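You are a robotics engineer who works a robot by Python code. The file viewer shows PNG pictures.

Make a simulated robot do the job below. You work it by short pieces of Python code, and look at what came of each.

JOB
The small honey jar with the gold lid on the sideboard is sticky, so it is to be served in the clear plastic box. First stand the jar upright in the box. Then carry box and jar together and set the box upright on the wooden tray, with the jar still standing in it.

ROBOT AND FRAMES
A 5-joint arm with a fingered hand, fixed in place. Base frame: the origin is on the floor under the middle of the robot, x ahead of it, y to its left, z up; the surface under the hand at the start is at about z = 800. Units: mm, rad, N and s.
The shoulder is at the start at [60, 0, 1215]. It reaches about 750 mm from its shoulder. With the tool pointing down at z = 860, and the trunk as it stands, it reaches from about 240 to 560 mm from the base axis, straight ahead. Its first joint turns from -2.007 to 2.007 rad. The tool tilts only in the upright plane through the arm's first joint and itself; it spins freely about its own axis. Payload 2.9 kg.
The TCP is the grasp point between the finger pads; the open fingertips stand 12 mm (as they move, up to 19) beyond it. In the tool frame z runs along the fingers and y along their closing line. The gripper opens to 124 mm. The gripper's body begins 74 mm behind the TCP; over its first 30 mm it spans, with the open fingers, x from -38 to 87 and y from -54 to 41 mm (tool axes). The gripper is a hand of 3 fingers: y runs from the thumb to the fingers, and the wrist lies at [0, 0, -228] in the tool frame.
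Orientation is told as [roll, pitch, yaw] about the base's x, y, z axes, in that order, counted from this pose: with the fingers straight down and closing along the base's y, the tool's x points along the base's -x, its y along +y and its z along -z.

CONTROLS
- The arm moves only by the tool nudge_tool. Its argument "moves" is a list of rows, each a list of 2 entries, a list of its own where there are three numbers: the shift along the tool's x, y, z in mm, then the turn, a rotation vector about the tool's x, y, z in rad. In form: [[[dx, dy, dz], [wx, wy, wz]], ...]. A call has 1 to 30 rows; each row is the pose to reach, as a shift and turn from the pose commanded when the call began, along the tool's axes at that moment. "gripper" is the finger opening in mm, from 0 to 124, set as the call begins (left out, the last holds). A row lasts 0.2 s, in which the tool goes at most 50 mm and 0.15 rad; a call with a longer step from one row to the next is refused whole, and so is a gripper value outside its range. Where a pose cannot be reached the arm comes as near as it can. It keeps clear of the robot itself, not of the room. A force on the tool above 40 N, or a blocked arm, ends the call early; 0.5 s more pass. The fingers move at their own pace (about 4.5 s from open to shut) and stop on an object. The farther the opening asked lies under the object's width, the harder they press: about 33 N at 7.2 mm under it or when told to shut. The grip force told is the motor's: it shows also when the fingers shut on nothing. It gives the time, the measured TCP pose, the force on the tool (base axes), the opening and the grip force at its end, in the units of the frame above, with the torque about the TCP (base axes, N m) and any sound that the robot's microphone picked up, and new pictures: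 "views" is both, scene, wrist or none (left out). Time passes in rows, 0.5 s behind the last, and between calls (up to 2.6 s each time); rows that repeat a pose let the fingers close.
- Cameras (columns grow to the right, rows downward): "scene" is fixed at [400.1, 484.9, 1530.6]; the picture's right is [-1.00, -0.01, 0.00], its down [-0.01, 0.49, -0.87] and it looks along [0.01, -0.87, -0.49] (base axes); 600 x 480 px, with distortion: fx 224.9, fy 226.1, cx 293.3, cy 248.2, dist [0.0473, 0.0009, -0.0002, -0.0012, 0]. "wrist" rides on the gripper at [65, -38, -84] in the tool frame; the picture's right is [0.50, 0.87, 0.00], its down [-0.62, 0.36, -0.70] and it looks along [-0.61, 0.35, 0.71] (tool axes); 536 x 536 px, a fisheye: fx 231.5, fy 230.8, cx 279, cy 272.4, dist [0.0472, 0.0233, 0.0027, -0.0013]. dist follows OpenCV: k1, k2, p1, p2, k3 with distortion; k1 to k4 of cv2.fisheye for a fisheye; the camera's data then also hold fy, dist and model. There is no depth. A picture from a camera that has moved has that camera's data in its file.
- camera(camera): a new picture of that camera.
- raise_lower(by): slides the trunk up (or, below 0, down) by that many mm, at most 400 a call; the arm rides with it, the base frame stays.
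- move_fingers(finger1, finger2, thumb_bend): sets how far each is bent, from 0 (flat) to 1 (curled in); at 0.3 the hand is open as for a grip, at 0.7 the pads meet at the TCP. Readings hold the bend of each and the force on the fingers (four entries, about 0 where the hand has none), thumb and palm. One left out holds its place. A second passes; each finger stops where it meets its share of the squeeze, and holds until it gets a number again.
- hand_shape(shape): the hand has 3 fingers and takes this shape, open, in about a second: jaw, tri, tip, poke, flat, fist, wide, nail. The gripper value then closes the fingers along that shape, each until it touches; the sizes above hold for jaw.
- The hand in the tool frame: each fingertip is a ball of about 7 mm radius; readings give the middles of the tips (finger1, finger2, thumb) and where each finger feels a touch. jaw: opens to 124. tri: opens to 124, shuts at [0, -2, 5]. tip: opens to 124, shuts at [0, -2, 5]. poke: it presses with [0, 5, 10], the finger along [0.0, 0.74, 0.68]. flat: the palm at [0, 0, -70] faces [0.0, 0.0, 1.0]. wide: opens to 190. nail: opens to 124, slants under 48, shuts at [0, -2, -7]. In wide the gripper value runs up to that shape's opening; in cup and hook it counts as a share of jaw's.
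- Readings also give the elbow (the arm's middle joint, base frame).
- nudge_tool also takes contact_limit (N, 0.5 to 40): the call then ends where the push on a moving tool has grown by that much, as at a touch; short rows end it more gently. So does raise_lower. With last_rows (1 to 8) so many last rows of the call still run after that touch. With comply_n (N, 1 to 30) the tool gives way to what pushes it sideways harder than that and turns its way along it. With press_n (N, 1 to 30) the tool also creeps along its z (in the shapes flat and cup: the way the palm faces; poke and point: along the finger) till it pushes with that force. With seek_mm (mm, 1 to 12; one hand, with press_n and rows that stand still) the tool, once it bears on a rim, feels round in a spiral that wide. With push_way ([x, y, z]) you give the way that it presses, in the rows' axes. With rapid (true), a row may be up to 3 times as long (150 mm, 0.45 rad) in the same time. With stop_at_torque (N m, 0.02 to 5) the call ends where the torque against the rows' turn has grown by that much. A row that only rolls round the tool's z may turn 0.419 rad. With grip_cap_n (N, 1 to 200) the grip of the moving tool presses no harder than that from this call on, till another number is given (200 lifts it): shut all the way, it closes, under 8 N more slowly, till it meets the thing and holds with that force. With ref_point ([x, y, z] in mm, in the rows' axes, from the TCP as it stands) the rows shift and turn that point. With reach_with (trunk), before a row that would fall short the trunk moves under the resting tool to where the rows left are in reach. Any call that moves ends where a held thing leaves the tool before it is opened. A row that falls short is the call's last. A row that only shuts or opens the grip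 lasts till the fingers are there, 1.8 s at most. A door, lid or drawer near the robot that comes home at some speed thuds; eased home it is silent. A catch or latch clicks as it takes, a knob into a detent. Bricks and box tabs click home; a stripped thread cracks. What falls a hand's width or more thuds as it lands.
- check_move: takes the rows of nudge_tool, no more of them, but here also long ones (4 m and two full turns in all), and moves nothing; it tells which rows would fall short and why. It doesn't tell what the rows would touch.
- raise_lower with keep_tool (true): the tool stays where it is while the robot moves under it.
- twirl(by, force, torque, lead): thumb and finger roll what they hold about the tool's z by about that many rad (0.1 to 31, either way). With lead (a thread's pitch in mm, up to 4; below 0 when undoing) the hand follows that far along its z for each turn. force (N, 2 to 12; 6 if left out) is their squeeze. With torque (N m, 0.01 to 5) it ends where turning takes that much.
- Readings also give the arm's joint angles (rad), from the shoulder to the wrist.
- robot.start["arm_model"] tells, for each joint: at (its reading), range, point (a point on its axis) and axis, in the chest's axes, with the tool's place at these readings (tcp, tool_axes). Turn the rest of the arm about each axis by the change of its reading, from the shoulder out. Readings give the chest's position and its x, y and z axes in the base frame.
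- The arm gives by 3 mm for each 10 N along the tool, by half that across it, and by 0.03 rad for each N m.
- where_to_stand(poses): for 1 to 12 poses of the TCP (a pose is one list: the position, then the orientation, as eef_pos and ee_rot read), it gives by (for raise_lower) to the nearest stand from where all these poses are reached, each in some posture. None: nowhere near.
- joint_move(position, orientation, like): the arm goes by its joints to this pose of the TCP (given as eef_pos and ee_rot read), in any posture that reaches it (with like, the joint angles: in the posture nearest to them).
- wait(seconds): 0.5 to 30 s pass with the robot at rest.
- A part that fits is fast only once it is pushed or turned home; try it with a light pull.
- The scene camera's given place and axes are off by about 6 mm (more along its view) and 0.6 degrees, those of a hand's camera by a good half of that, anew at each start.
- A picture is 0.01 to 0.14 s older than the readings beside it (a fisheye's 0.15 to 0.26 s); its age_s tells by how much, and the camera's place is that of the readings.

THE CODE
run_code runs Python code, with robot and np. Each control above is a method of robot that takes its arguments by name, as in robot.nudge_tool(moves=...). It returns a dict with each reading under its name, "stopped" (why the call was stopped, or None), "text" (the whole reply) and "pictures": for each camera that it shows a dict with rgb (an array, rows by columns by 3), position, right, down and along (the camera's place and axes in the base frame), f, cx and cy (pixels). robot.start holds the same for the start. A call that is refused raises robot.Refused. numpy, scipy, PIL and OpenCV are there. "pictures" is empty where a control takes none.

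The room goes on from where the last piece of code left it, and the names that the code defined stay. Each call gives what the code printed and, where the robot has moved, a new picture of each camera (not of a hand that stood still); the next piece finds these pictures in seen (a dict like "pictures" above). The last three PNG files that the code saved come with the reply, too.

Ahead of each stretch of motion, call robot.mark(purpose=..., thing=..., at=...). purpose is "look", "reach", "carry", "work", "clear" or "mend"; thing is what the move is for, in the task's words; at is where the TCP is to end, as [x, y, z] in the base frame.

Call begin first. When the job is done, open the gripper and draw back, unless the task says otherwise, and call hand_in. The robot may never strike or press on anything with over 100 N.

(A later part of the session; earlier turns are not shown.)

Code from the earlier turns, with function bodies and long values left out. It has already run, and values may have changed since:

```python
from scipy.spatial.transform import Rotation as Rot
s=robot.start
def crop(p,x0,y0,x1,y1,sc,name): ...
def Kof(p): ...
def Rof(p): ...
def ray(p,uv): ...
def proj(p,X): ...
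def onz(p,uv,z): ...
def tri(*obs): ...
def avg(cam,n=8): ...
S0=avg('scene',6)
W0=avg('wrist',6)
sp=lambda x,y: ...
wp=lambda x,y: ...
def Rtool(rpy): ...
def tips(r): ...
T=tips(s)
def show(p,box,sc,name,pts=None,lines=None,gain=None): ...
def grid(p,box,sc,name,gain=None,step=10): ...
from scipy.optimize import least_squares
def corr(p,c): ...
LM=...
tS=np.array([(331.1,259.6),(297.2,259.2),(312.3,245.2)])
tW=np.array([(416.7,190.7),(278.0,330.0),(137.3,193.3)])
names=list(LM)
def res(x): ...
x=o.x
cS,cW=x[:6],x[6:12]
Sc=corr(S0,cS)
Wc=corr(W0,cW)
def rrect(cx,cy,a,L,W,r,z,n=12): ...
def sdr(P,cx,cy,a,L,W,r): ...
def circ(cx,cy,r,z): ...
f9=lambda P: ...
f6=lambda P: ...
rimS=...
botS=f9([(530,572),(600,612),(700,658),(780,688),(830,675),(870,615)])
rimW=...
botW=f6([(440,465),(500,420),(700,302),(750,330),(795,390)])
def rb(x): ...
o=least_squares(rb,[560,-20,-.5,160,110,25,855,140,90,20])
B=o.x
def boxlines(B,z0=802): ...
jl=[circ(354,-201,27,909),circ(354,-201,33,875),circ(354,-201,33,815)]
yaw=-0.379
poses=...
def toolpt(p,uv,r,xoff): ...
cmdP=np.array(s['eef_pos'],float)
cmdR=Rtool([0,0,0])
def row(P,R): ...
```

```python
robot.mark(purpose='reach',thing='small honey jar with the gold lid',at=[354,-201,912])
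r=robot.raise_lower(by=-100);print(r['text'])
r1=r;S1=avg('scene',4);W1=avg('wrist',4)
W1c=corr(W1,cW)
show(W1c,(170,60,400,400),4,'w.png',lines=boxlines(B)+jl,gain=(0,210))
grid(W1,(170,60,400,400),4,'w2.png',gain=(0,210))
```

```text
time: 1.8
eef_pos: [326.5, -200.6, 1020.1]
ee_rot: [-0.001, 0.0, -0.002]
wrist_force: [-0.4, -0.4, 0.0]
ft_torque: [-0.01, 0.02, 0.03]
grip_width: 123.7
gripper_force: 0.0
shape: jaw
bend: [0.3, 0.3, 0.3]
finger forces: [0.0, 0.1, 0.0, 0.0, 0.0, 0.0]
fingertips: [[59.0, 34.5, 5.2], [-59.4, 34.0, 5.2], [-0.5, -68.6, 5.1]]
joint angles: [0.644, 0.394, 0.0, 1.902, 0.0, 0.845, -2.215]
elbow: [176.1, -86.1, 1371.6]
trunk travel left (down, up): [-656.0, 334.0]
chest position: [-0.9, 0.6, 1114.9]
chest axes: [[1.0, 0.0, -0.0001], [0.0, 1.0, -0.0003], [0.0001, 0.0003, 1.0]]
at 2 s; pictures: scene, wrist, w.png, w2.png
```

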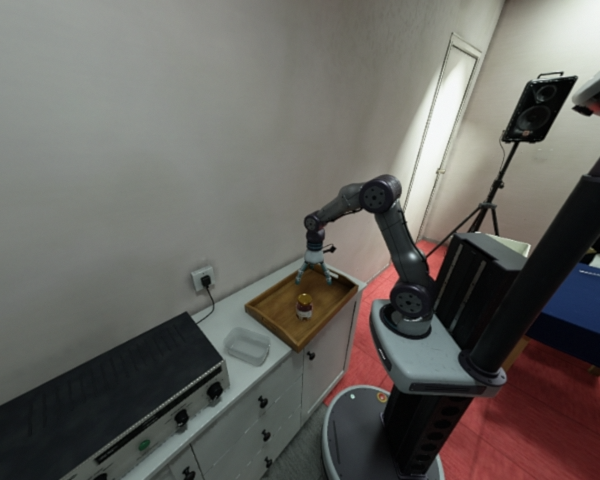

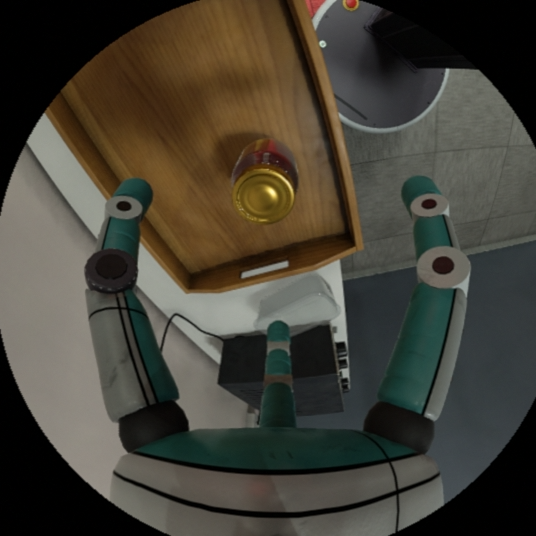

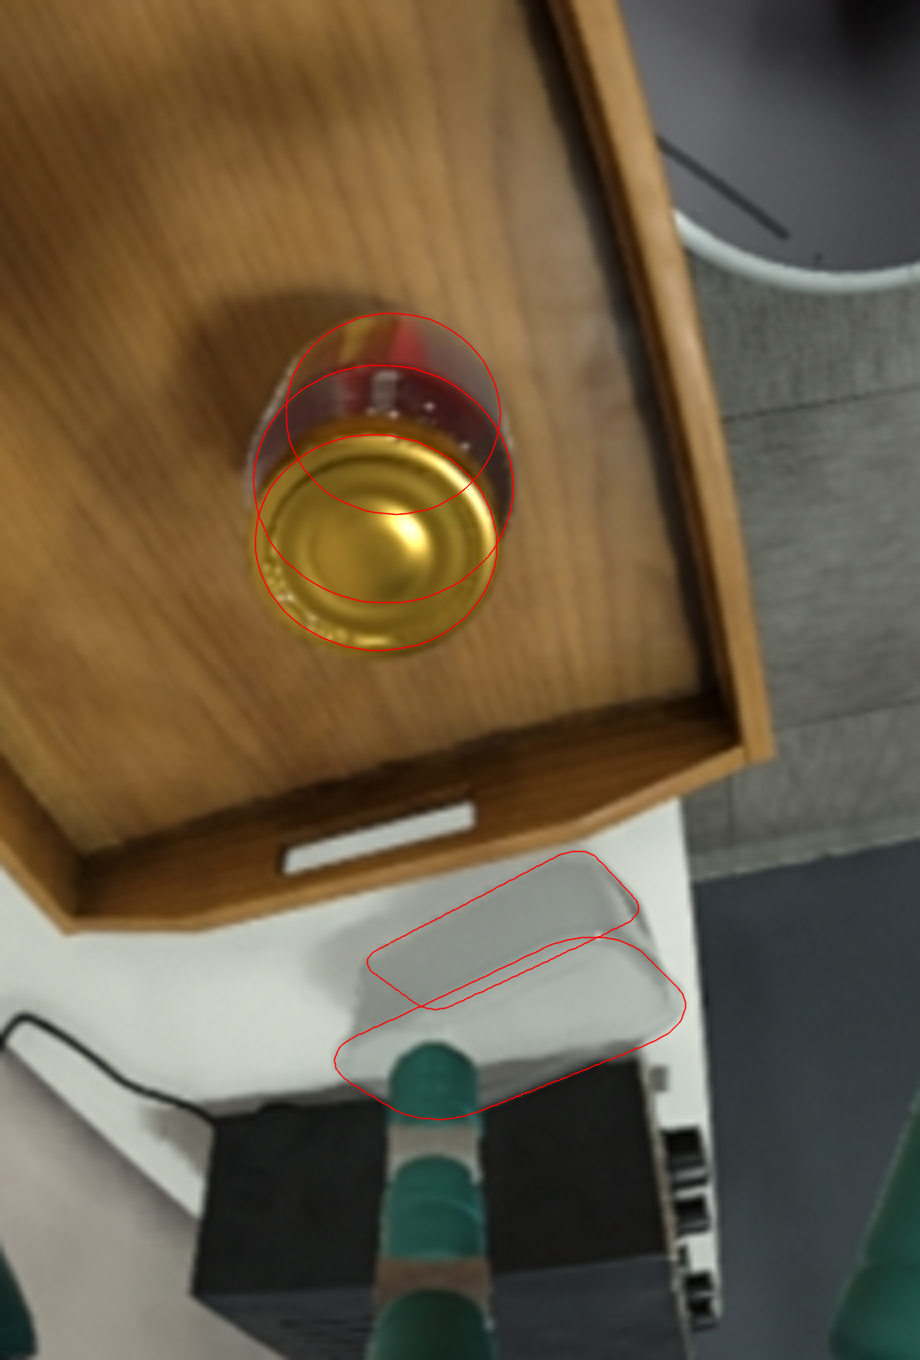

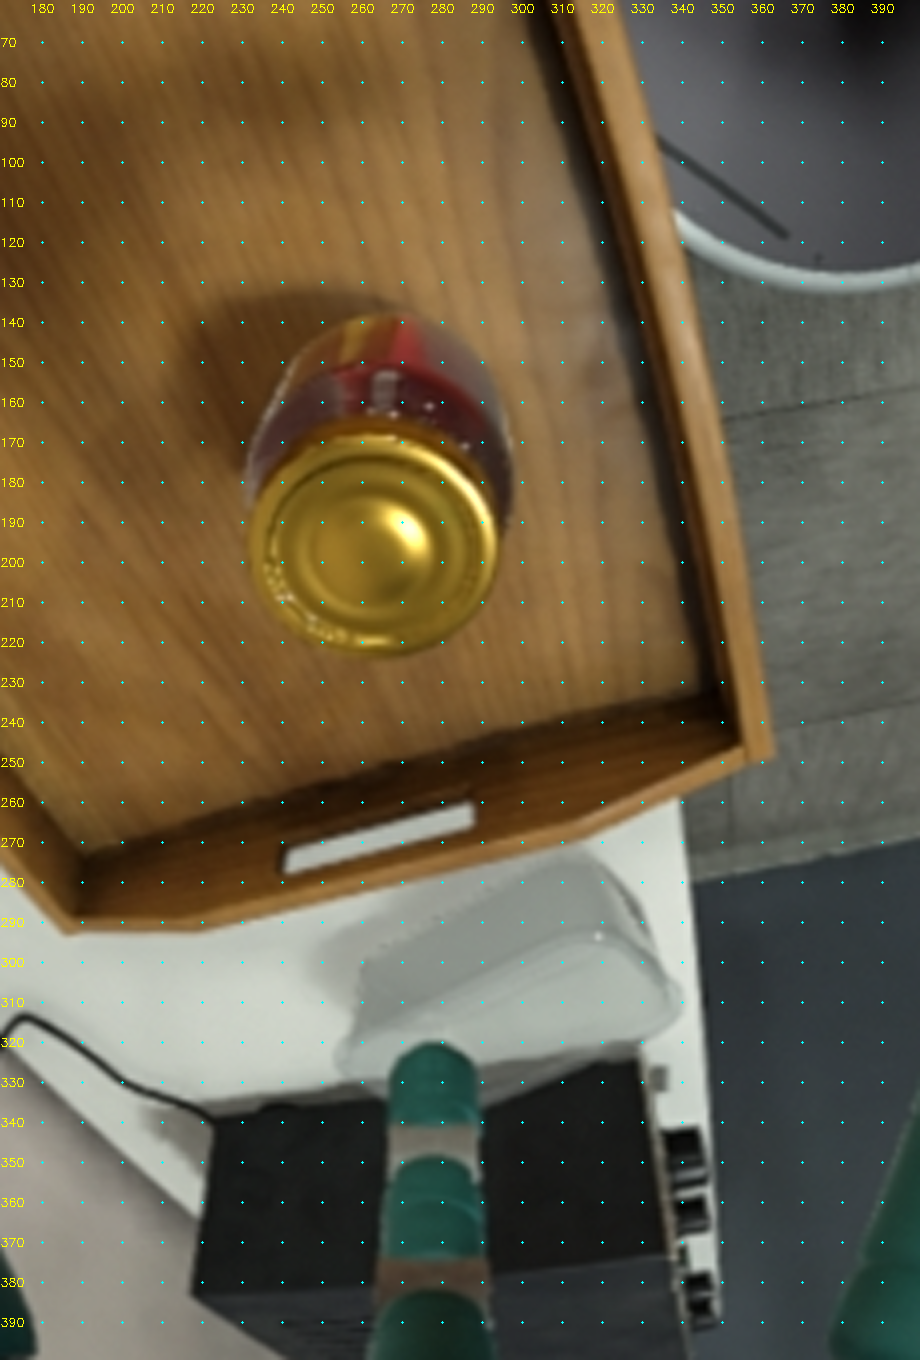

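```python
cmdP=np.array(r['eef_pos'],float);cmdR=Rtool([0,0,0]);cmdYaw=0.
def ease(n):
    t=np.arange(1,n+1)/n;return (1-np.cos(np.pi*t))/2
def go(Ps,yaws,**kw):
    global cmdP,cmdR,cmdYaw
    rows=[row(P,Rtool([0,0,y])) for P,y in zip(Ps,yaws)]
    r=robot.nudge_tool(moves=rows,**kw)
    if r['stopped']:
        cmdP=np.array(r['eef_pos'],float);cmdYaw=r['ee_rot'][2]
    else: cmdP=np.array(Ps[-1],float);cmdYaw=yaws[-1]
    cmdR=Rtool([0,0,cmdYaw]);print(r['text']);return r
from math import comb
def bez(C,u):
    C=np.array(C,float);n=len(C)-1
    return sum(comb(n,i)*(u**i*(1-u)**(n-i))[:,None]*C[i] for i in range(n+1))
u=ease(9)
Ps=bez([cmdP,[354.3,-201,985],[354.3,-201,950],[354.3,-201,913]],u)
r=go(Ps,yaw*u,gripper=88)
r2=r;S2=avg('scene',4);W2=avg('wrist',4);W2c=corr(W2,cW)
jl=[circ(354.3,-201,28,909),circ(354.3,-201,28,897),circ(354.3,-201,34,875),circ(354.3,-201,34,815)]
show(W2c,(140,130,420,380),4,'w.png',pts=tips(r),lines=jl,gain=(0,210))
show(corr(S2,cS),(270,250,350,340),10,'s.png',pts=tips(r),gain=(0,170))
```

```text
time: 3.9
eef_pos: [355.5, -201.7, 911.1]
ee_rot: [0.0, 0.006, -0.376]
wrist_force: [-0.7, 0.2, -0.1]
ft_torque: [-0.02, 0.04, 0.03]
grip_width: 87.8
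gripper_force: 0.1
shape: jaw
bend: [0.42, 0.42, 0.42]
finger forces: [0.1, 0.1, 0.1, 0.1, 0.0, 0.0]
fingertips: [[44.1, 25.4, 5.1], [-43.8, 24.5, 5.7], [-0.3, -50.4, 4.9]]
joint angles: [0.599, 0.705, 0.0, 1.901, 0.0, 0.541, -1.794]
elbow: [239.4, -121.3, 1317.1]
joints allow a turn about the tool's z of: [4.712, -1.222]
trunk travel left (down, up): [-656.0, 334.0]
chest position: [-0.4, 0.5, 1114.9]
chest axes: [[1.0, 0.0, -0.0005], [0.0, 1.0, -0.0002], [0.0005, 0.0002, 1.0]]
at 4 s; pictures: scene, wrist, w.png, s.png
```

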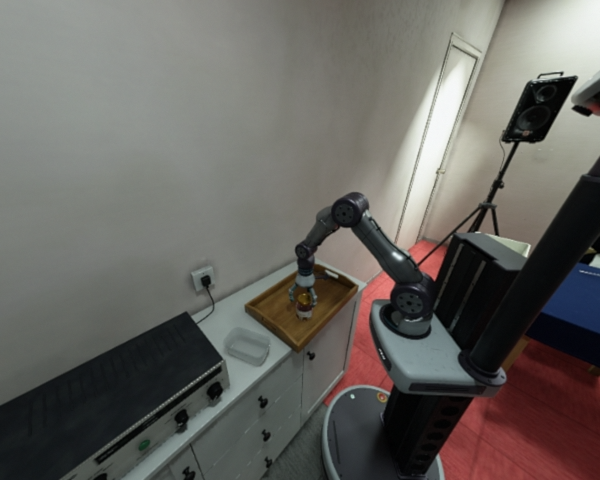

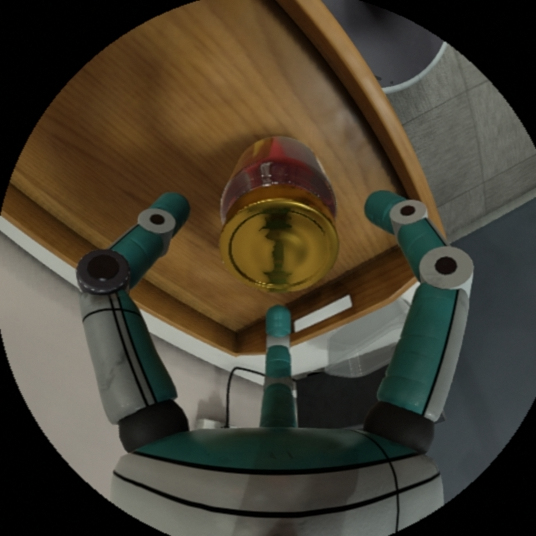

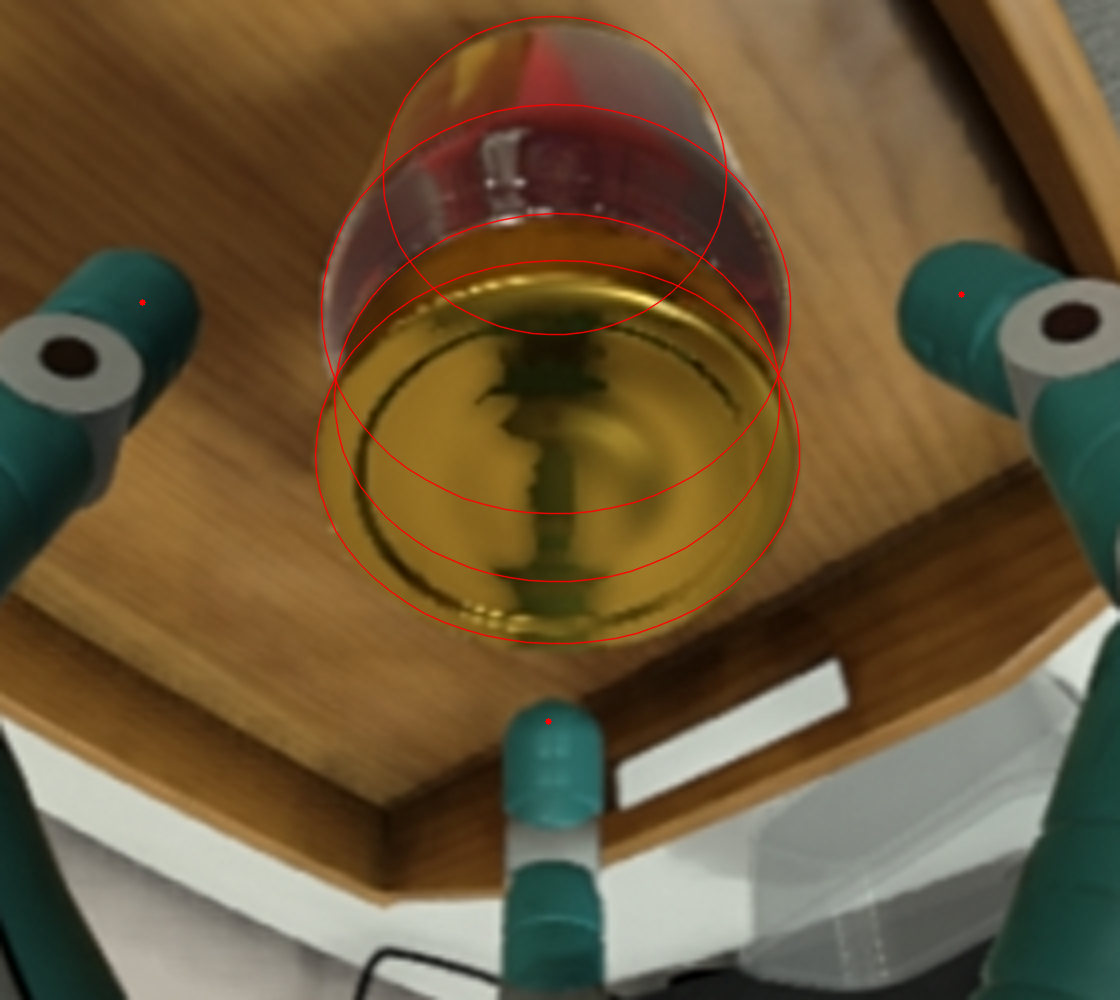

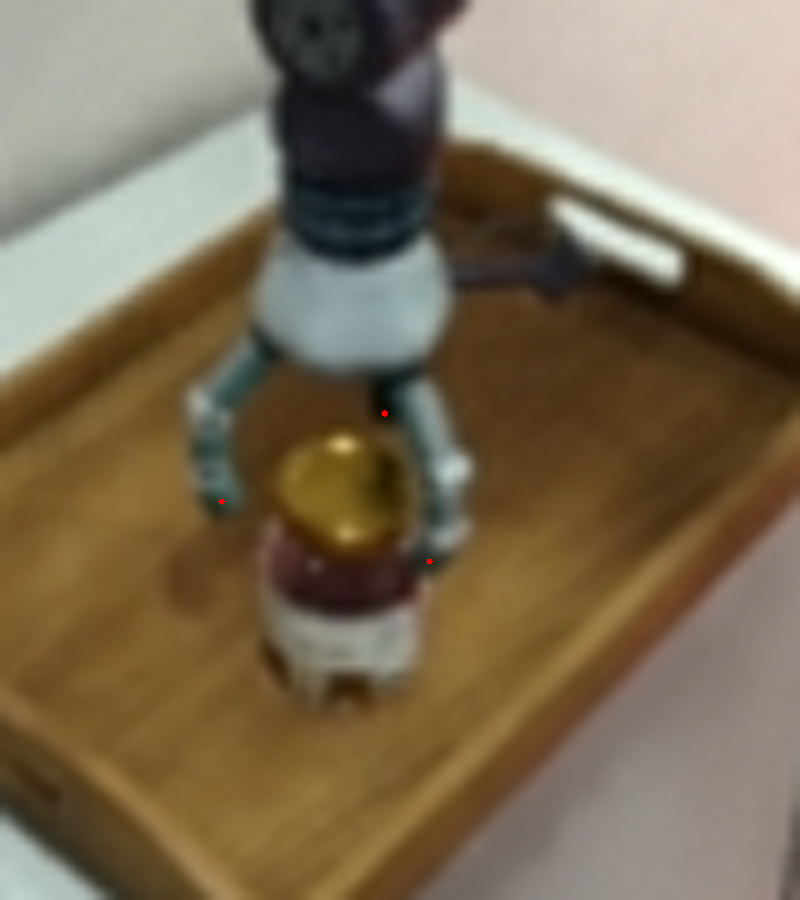

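```python
robot.mark(purpose='reach',thing='small honey jar with the gold lid',at=[354,-201,907])
P=cmdP+[-0.8,0.8,-4.2]
r=go([(cmdP+P)/2]+[P]*7,[yaw]*8,gripper=40,grip_cap_n=22)
r3=r;W3=avg('wrist',3);W3c=corr(W3,cW)
show(W3c,(140,130,420,380),4,'w.png',pts=tips(r),lines=jl,gain=(0,210))
print(tips(r))
```

```text
time: 6.4
eef_pos: [355.9, -200.9, 906.3]
ee_rot: [0.0, 0.006, -0.376]
wrist_force: [-0.9, 0.0, -2.1]
mean force: [0.17, 0.13, -0.23]
ft_torque: [-0.01, 0.0, 0.01]
grip_width: 53.7
gripper_force: 21.6
shape: jaw
bend: [0.54, 0.53, 0.52]
finger forces: [21.1, 19.7, 0.0, 0.1, 18.8, 0.0]
fingertips: [[27.7, 16.0, 5.4], [-27.8, 16.1, 4.3], [-0.2, -32.8, 3.7]]
touch: [[24.9, 14.3, 5.1], [-25.1, 15.3, 4.8], [-0.4, -29.8, 4.4]]
joint angles: [0.597, 0.712, 0.0, 1.911, 0.0, 0.522, -1.794]
elbow: [239.8, -122.7, 1317.3]
joints allow a turn about the tool's z of: [4.712, -1.222]
trunk travel left (down, up): [-656.0, 334.0]
chest position: [0.2, 0.4, 1114.8]
chest axes: [[1.0, 0.0, -0.0009], [0.0, 1.0, 0.0001], [0.0009, -0.0001, 1.0]]
[[ 335.981 -175.835  901.066]
 [ 387.645 -196.123  901.833]
 [ 344.021 -231.474  902.599]]
at 6 s; pictures: scene, wrist, w.png
```

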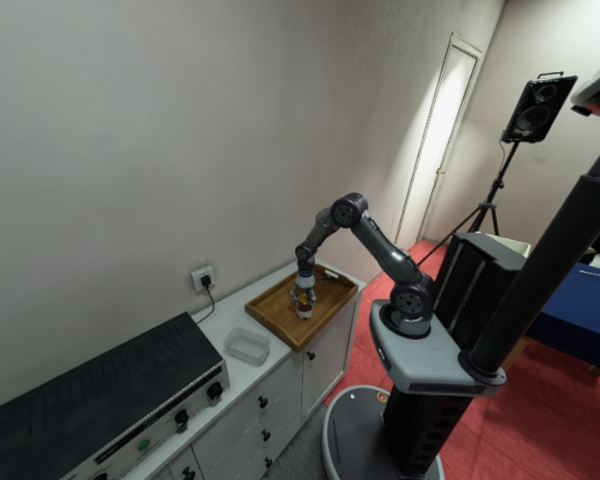

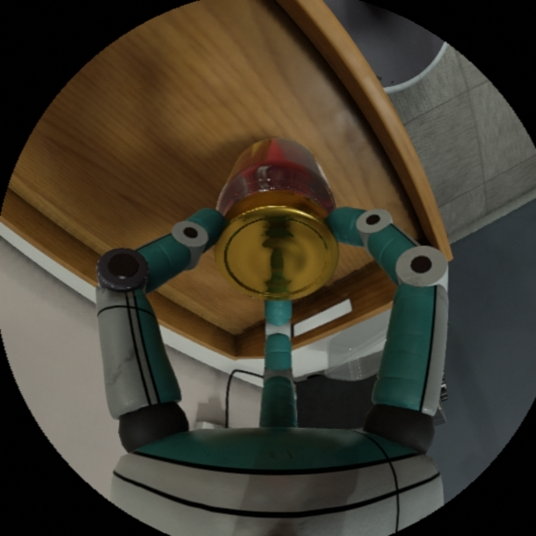

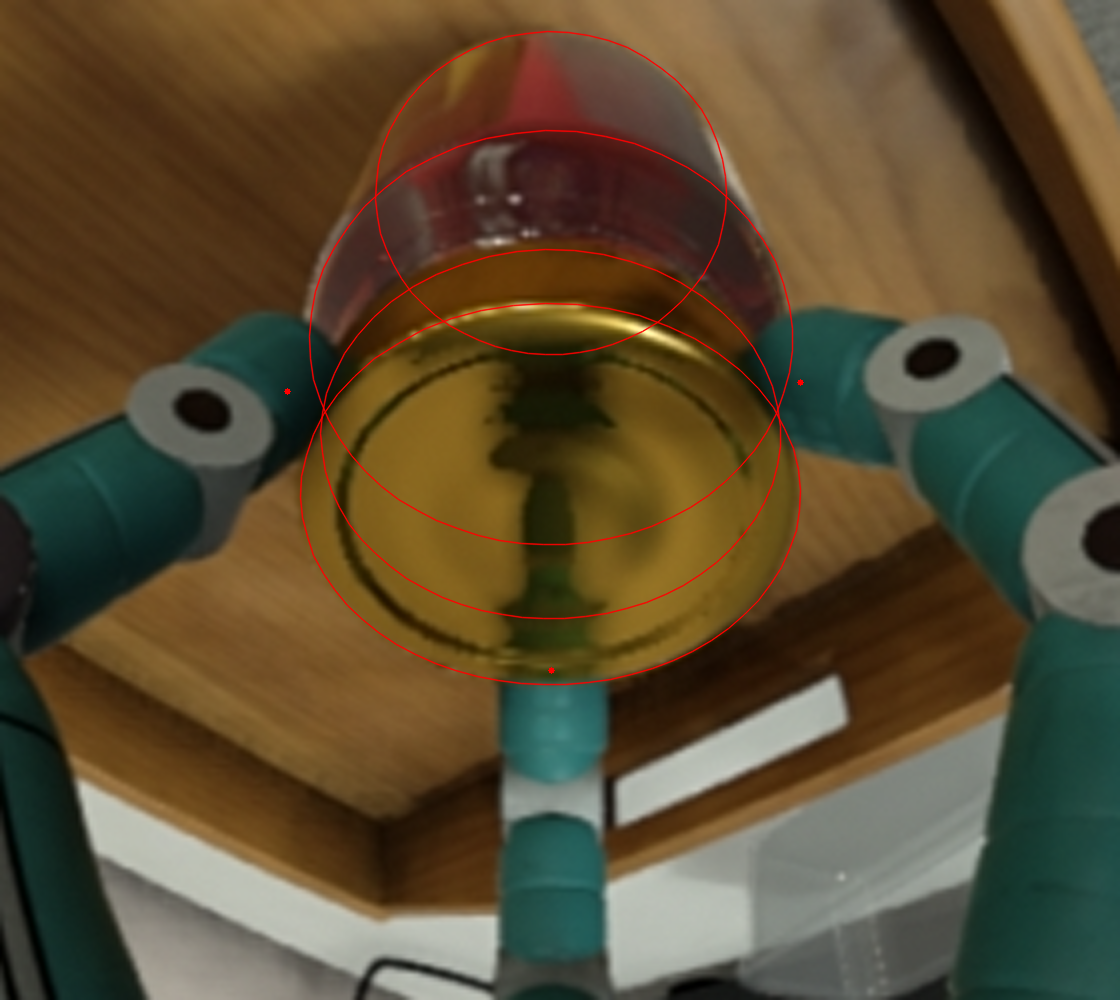

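```python
robot.mark(purpose='carry',thing='honey jar into the clear plastic box',at=[558,-32,902])
u=ease(18)
Ps=bez([cmdP,cmdP+[0,0,115],[558.5,-32,1020],[558.5,-32,975]],u)
r=go(list(Ps),[yaw]*18)
r4=r;S4=avg('scene',5);W4=avg('wrist',6);W4c=corr(W4,cW);S4c=corr(S4,cS)
# jar in tool frame
jt=[(L-r3['eef_pos'])@Rtool(r3['ee_rot']) for L in jl]
def jar_now(r): return [L@Rtool(r['ee_rot']).T+r['eef_pos'] for L in jt]
show(W4c,(150,50,400,320),4,'w.png',lines=jar_now(r)+boxlines(B),gain=(0,210))
grid(W4,(150,50,400,320),4,'w2.png',gain=(60,220))
show(S4c,(200,280,300,380),10,'s.png',pts=tips(r),lines=jar_now(r),gain=(0,170))
```

```text
time: 11.4
eef_pos: [559.6, -32.1, 975.1]
ee_rot: [-0.001, 0.002, -0.374]
wrist_force: [0.8, -0.3, -4.7]
ft_torque: [0.05, -0.05, 0.0]
grip_width: 53.4
gripper_force: 21.8
shape: jaw
bend: [0.54, 0.53, 0.52]
finger forces: [21.5, 19.7, 0.0, 0.0, 18.4, 0.0]
fingertips: [[27.7, 16.0, 5.4], [-28.4, 16.1, 4.9], [-0.2, -32.8, 3.7]]
touch: [[25.1, 14.2, 4.6], [-25.2, 15.0, 5.0], [0.4, -29.3, 4.1]]
joint angles: [0.065, 1.056, 0.0, 0.777, 0.0, 1.311, -1.262]
elbow: [331.8, -18.7, 1230.8]
joints allow a turn about the tool's z of: [4.189, -1.745]
trunk travel left (down, up): [-656.0, 334.0]
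chest position: [1.8, 0.4, 1114.7]
chest axes: [[1.0, 0.0, -0.002], [0.0, 1.0, -0.0008], [0.002, 0.0008, 1.0]]
at 11 s; pictures: scene, wrist, w.png, w2.png, s.png
```

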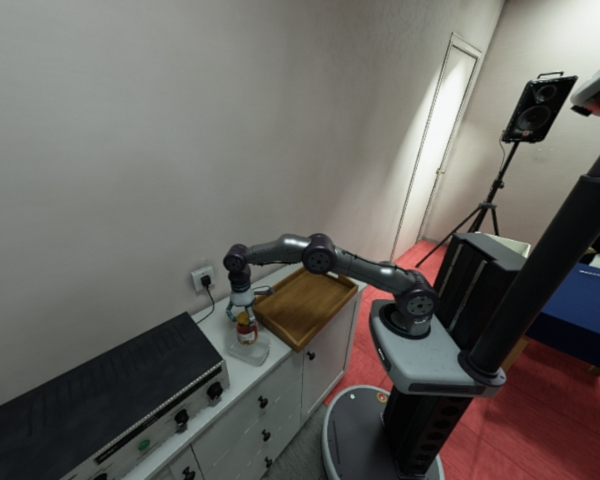

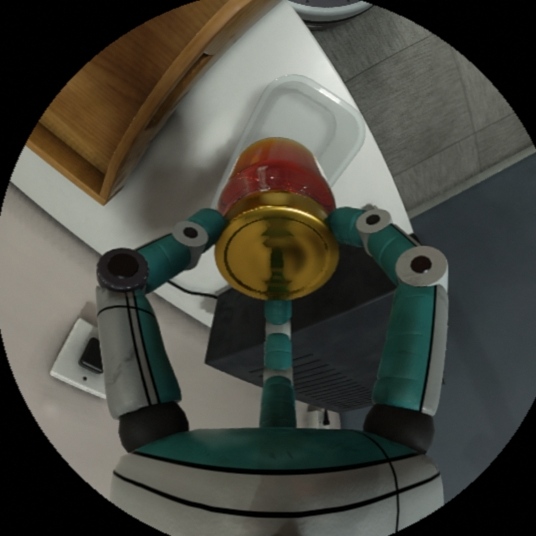

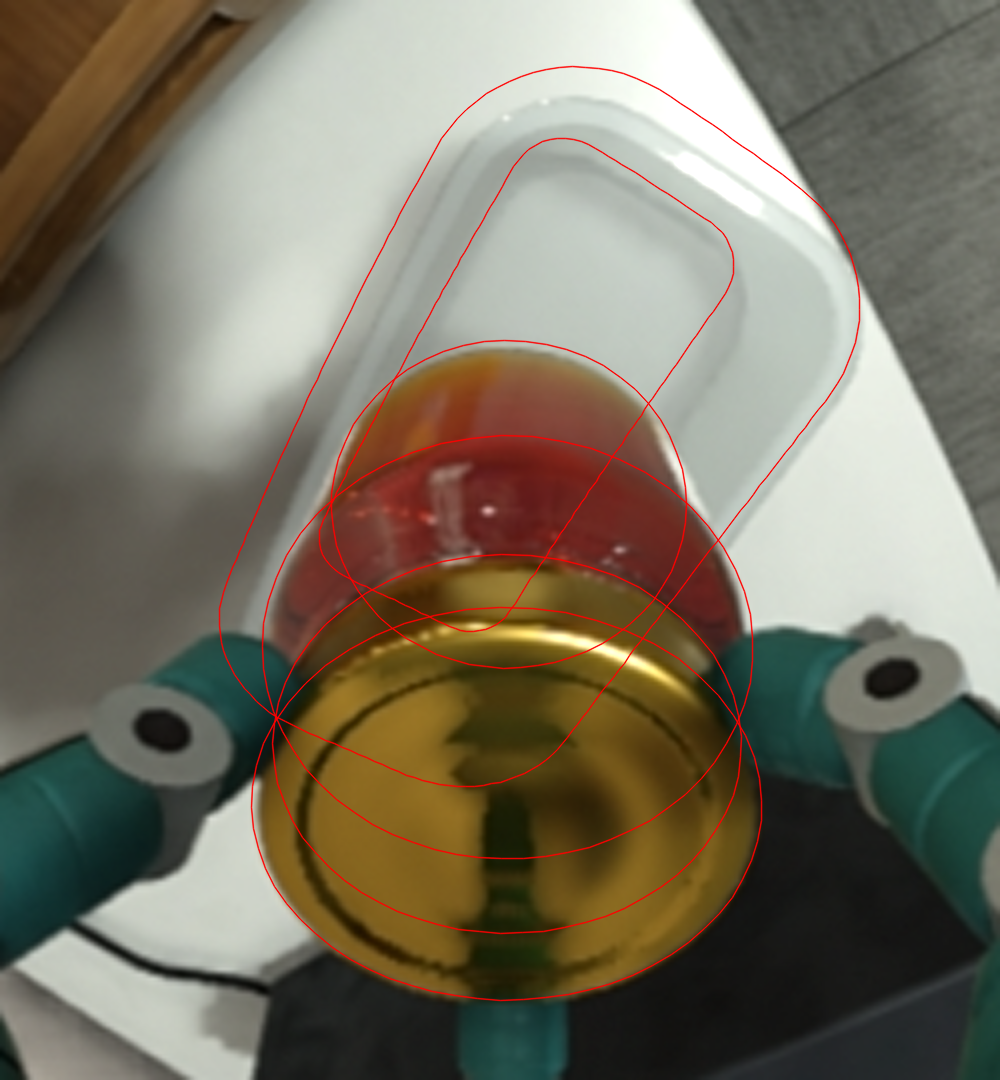

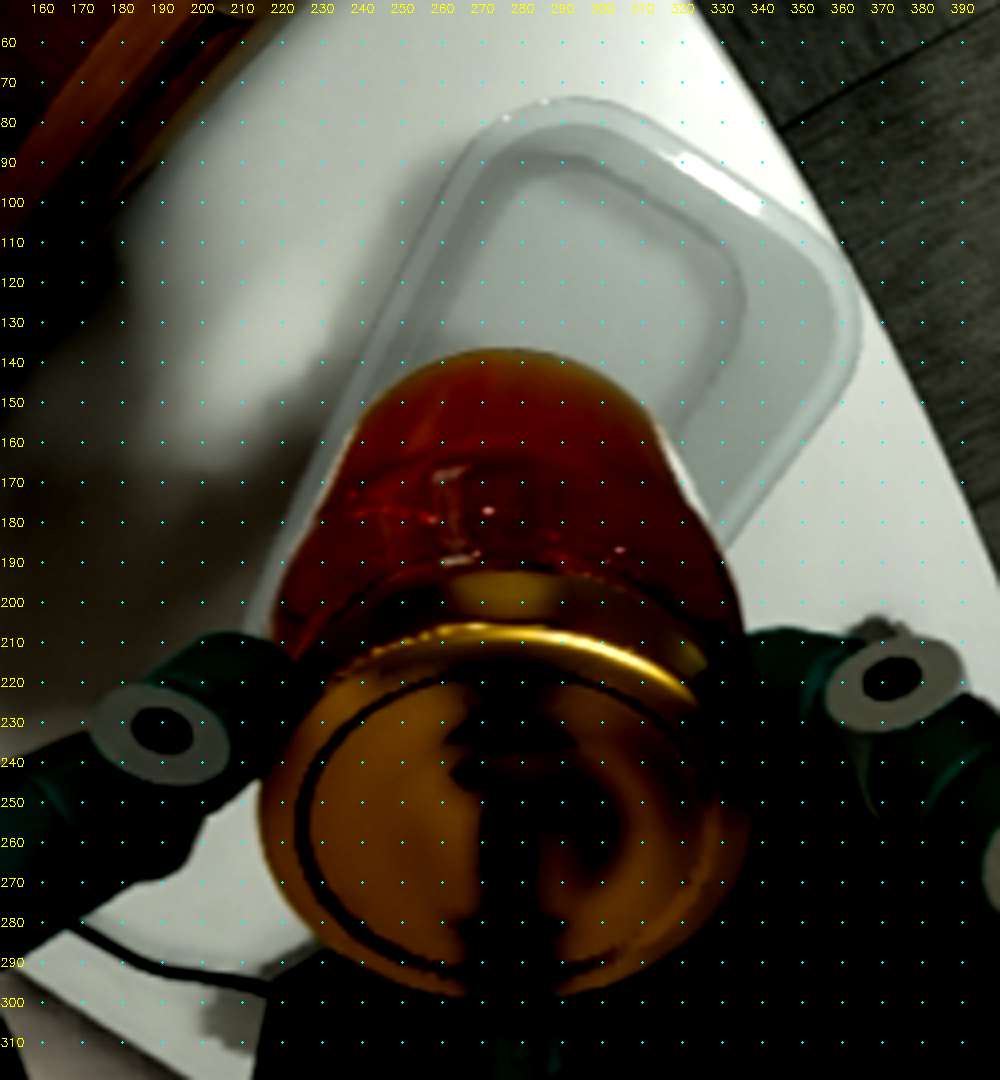

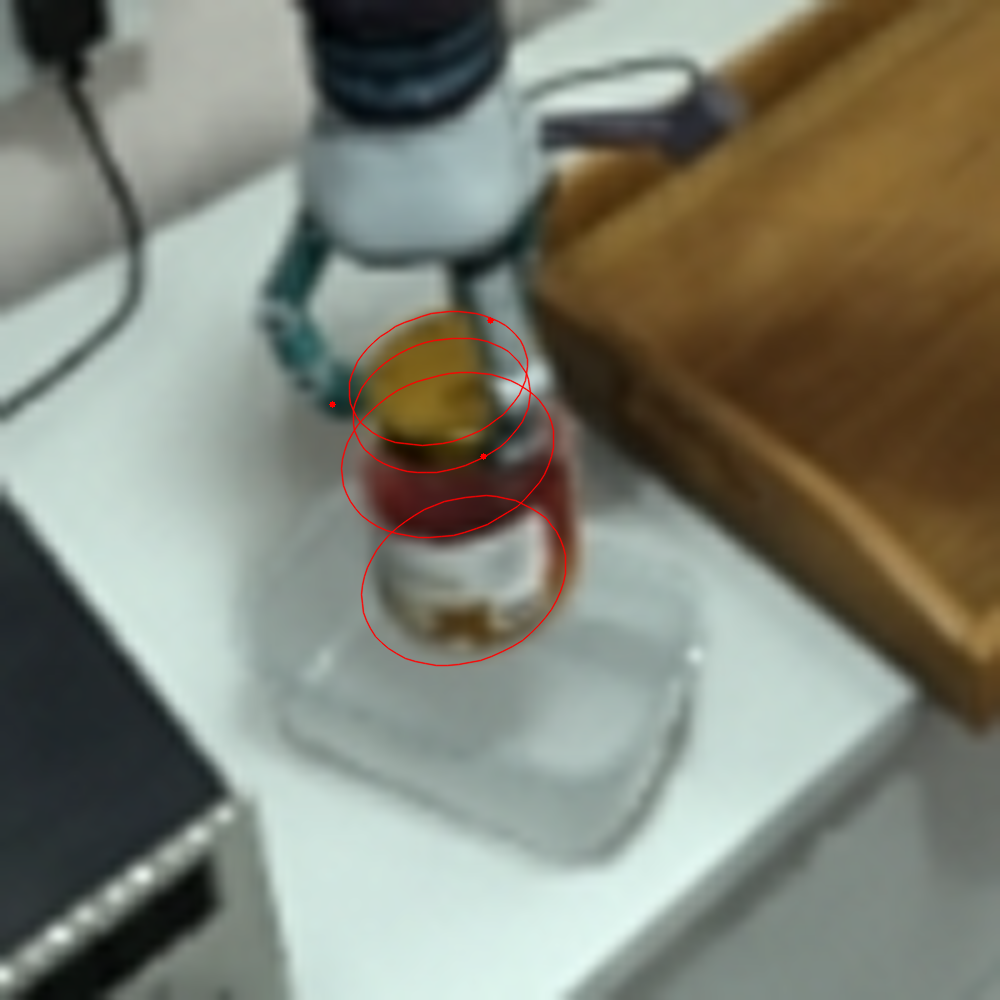

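```python
grid(W4,(60,170,260,400),5,'w.png',gain=(0,210))
grid(W4,(200,60,380,220),6,'w2.png',gain=(90,220))
grid(S4,(215,295,280,375),14,'s.png',gain=(0,170),step=5)
```

```text
at 11 s; pictures: w.png, w2.png, s.png
```

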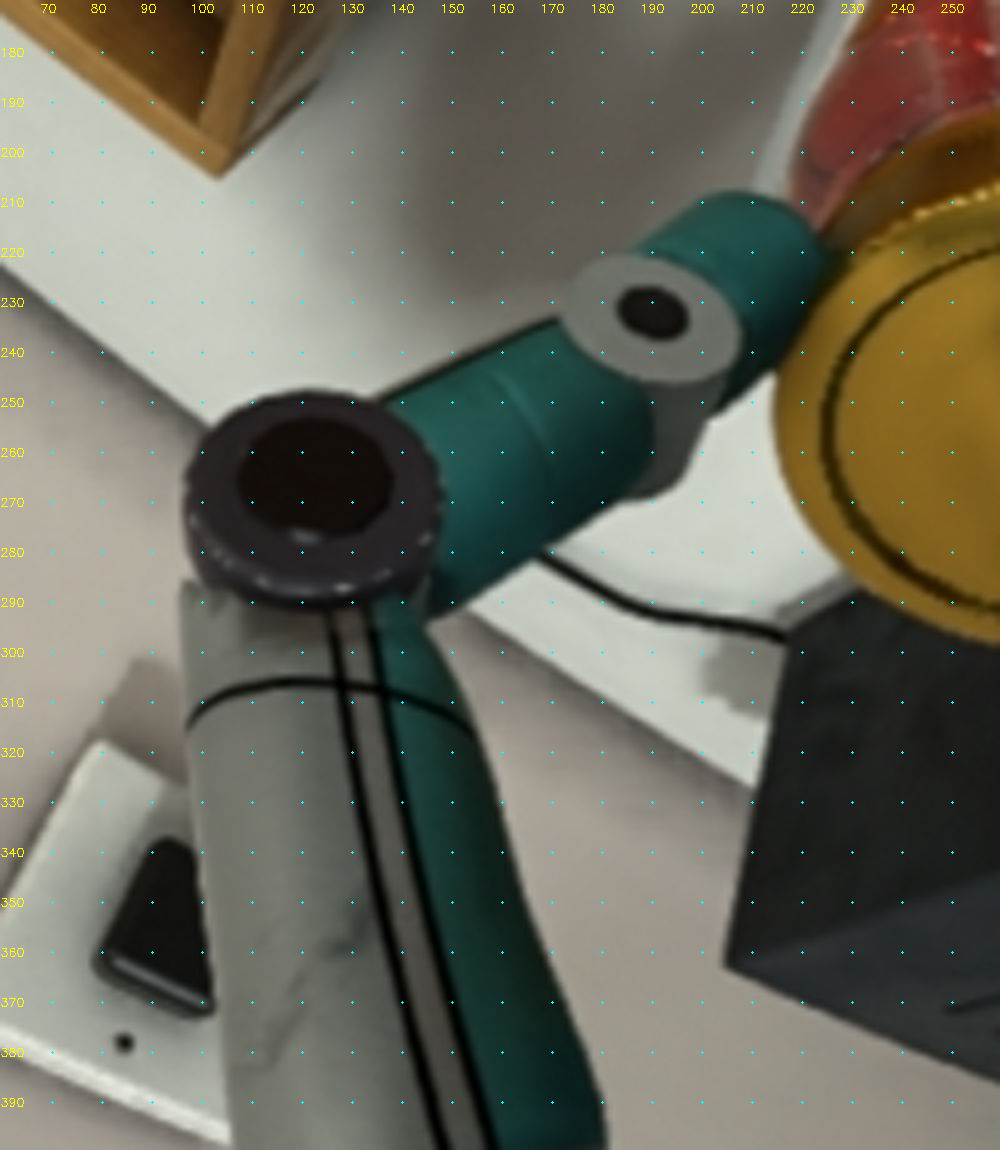

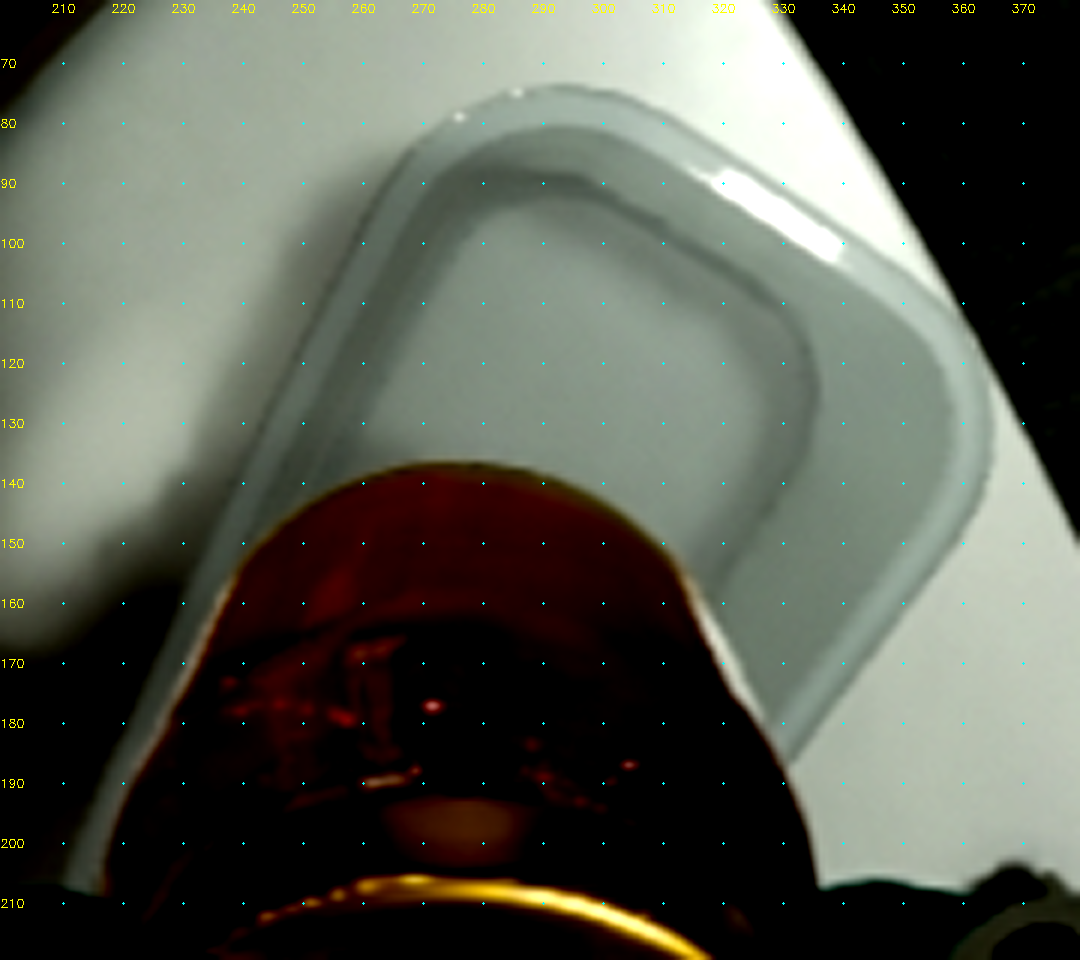

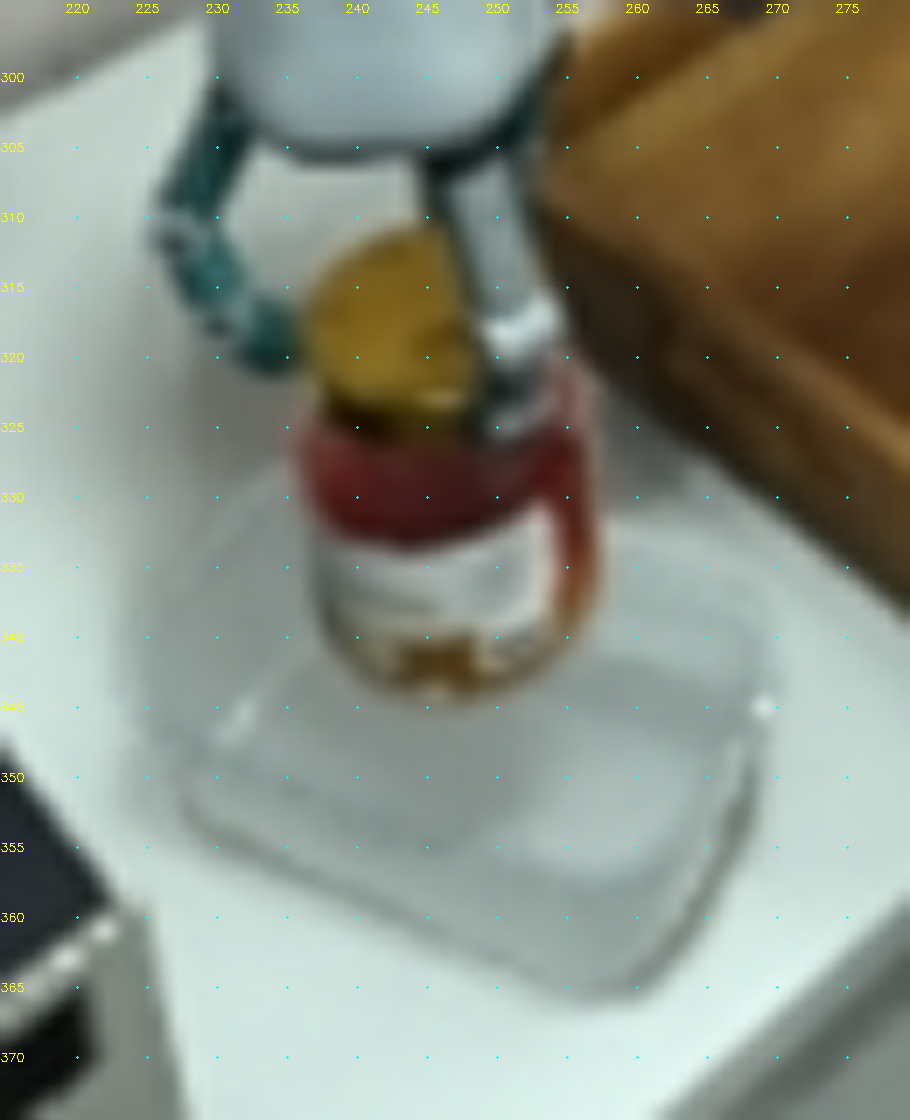

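```python
g6=lambda P:(np.array(P)+.5)/6-.5+[200,60]
rim4=g6([(65,880),(110,755),(185,590),(260,435),(340,270),(410,150),(480,103),(560,85),(640,98),(740,155),(850,228),(940,295),(985,370),(992,450),(960,540),(880,645),(795,758)])
in4=g6([(262,505),(330,365),(400,228),(450,165),(520,132),(580,126),(650,153),(850,272),(920,335),(950,410),(938,500),(860,620),(790,712)])
bot4=g6([(470,170),(560,172),(660,220),(760,287),(810,350),(818,410),(790,480),(730,570)])
h4=lambda P:(np.array(P)+.5)/4-.5+[170,60]
rim1=h4([(334,1058),(360,1092),(500,1105),(600,1063),(660,1033),(681,1000)])
OBS=[]
for n in names: OBS+=[(n,'S',S0,LM[n][0]),(n,'W',W0,LM[n][1])]
OBS+=[('tf','W',W1,(363.3,248.7)),('tb','W',W1,(186,293)),('ab','W',W1,(217.3,383.3)),('af','W',W1,(337.5,372.5)),('tb','W',W2,(236.2,356)),
('tb','W',W4,(103.2,205.6)),('ab','W',W4,(204.2,363)),('lid','W',W1,(263.6,196.5))]
T4=tips(r4);T2=tips(r2)
def res2(x):
    a,b=x[:6],x[6:12];Bx=x[12:23];P=dict(zip(names,x[23:].reshape(-1,3)))
    sc=corr(S0,a)
    r=[a[:3]/[5,5,9],a[3:]/.008,b[:3]/[3,3,5],b[3:]/.005]
    for n,k,p,uv in OBS: r.append((proj(sc if k=='S' else corr(p,b),P[n])[0]-uv)/.6)
    w0,w1,w4=corr(W0,b),corr(W1,b),corr(W4,b)
    r+=[(proj(sc,T)-tS).ravel()/.5,(proj(w0,T)-tW).ravel()/2.,(proj(sc,T4[1])[0]-(234,318.8))/.6]
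    r+=[[(P['tf'][2]-P['tb'][2]),(P['ab'][2]-P['af'][2])]]
    cx,cy,an,L,W,rr,z,L2,W2_,r2_,z0=Bx
    for p,uv,sg in [(sc,rimS,2),(w0,rimW,1.5),(w1,rim1,2),(w4,rim4,.7)]: r.append(sdr(onz(p,uv,z),cx,cy,an,L,W,rr)/sg)
    for p,uv,sg in [(sc,botS,2.5),(w0,botW,2.5),(w4,bot4,1.2)]: r.append(sdr(onz(p,uv,z0),cx,cy,an,L2,W2_,r2_)/sg)
    return np.concatenate(r)
o=least_squares(res2,np.r_[x[:12],B,803,x[12:]],x_scale='jac');X2=o.x
print(X2[:12],o.cost);print(X2[12:23]);print(o.fun.round(1))
for n,P in zip(names,X2[23:].reshape(-1,3)):print(n,P.round(1))
cS2,cW2=X2[:6],X2[6:12];B2=X2[12:22];zb=X2[22]
w4=corr(W4,cW2)
print('inner',sdr(onz(w4,in4,B2[6]),*B2[:6]))
show(w4,(150,50,400,320),4,'w.png',lines=boxlines(B2,zb)+[circ(559.6,-32.3,33,887),circ(559.6,-32.3,33,945),circ(559.6,-32.3,28,978)],gain=(0,210))
show(corr(S4,cS2),(200,280,300,380),10,'s.png',pts=T4,lines=boxlines(B2,zb)+[circ(559.6,-32.3,33,887),circ(559.6,-32.3,33,945),circ(559.6,-32.3,28,978)],gain=(0,170))
```

```text
[  5.017   1.594 -21.157  -0.009   0.003   0.      1.285  -0.153   8.1    -0.006  -0.001   0.006] 33.23147240559746
[565.295 -29.104  -0.358 163.633  90.334  27.918 859.65  141.072  73.363  20.293 802.077]
[ 1.   0.3 -2.4 -1.2  0.3  0.1  0.4 -0.1  1.6 -1.2 -0.3  1.2  0.1  0.2 -0.1 -0.3  0.  -0.1  0.1  0.1 -0.8 -0.2 -0.2  1.1 -0.5  0.2  0.3  1.2  1.1
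  0.8  0.7  0.3 -0.4 -0.3  0.3 -0.3  0.   0.  -0.   0.   0.8 -0.2 -0.3  0.4  0.3 -0.  -0.1  0.2 -0.  -0.   0.  -0.  -0.1 -0.1  0.   0.5 -0.1  0.1
 -1.2  0.6 -0.2 -0.7 -0.1 -0.7 -0.3 -1.  -0.   0.3  0.3  0.1  0.8  0.3  0.4  0.2  0.3  0.9  0.3 -0.9  0.4  0.6  1.5  0.1 -0.   0.2  0.8  0.5 -0.3
 -0.6 -0.3 -0.6 -0.  -0.8 -0.4  0.2  0.6  1.4  0.6 -0.1  0.2 -0.6  0.2  0.6  0.3 -0.6  1.1  1.1  0.8  1.1  0.3  1.6  1.6  1.3 -0.2 -0.5 -0.9  0.2
 -0.4 -0.9 -0.6 -0.  -0.1 -0.  -0.2 -0.3 -0.3 -0.1  0.2  0.1  0.1 -0.2 -0.4 -1.  -1.4 -0.3 -0.2  0.5  1.  -0.3 -0.5  0.4  0.2 -0.3  2.5 -0.   0.1
 -0.4 -1.2 -0.8  0.3  0.5]
lid [ 356.  -200.4  905. ]
tf [384.  -25.2 841.6]
tb [ 618.6 -228.5  841.7]
ab [790.9 -98.9 934.4]
af [600.6  89.9 934.1]
afb [599.3  91.9 814.2]
plug [ 764.7 -243.1  958.4]
red [ -78.5 -186.5  232.2]
led [  80.7 -185.3  235.2]
gb [749.9 249.  859.8]
inner [-4.961 -4.786 -4.626 -4.682 -5.005 -4.991 -5.857 -4.871 -5.527 -5.821 -5.664 -4.946 -5.28 ]
at 11 s; pictures: w.png, s.png
```

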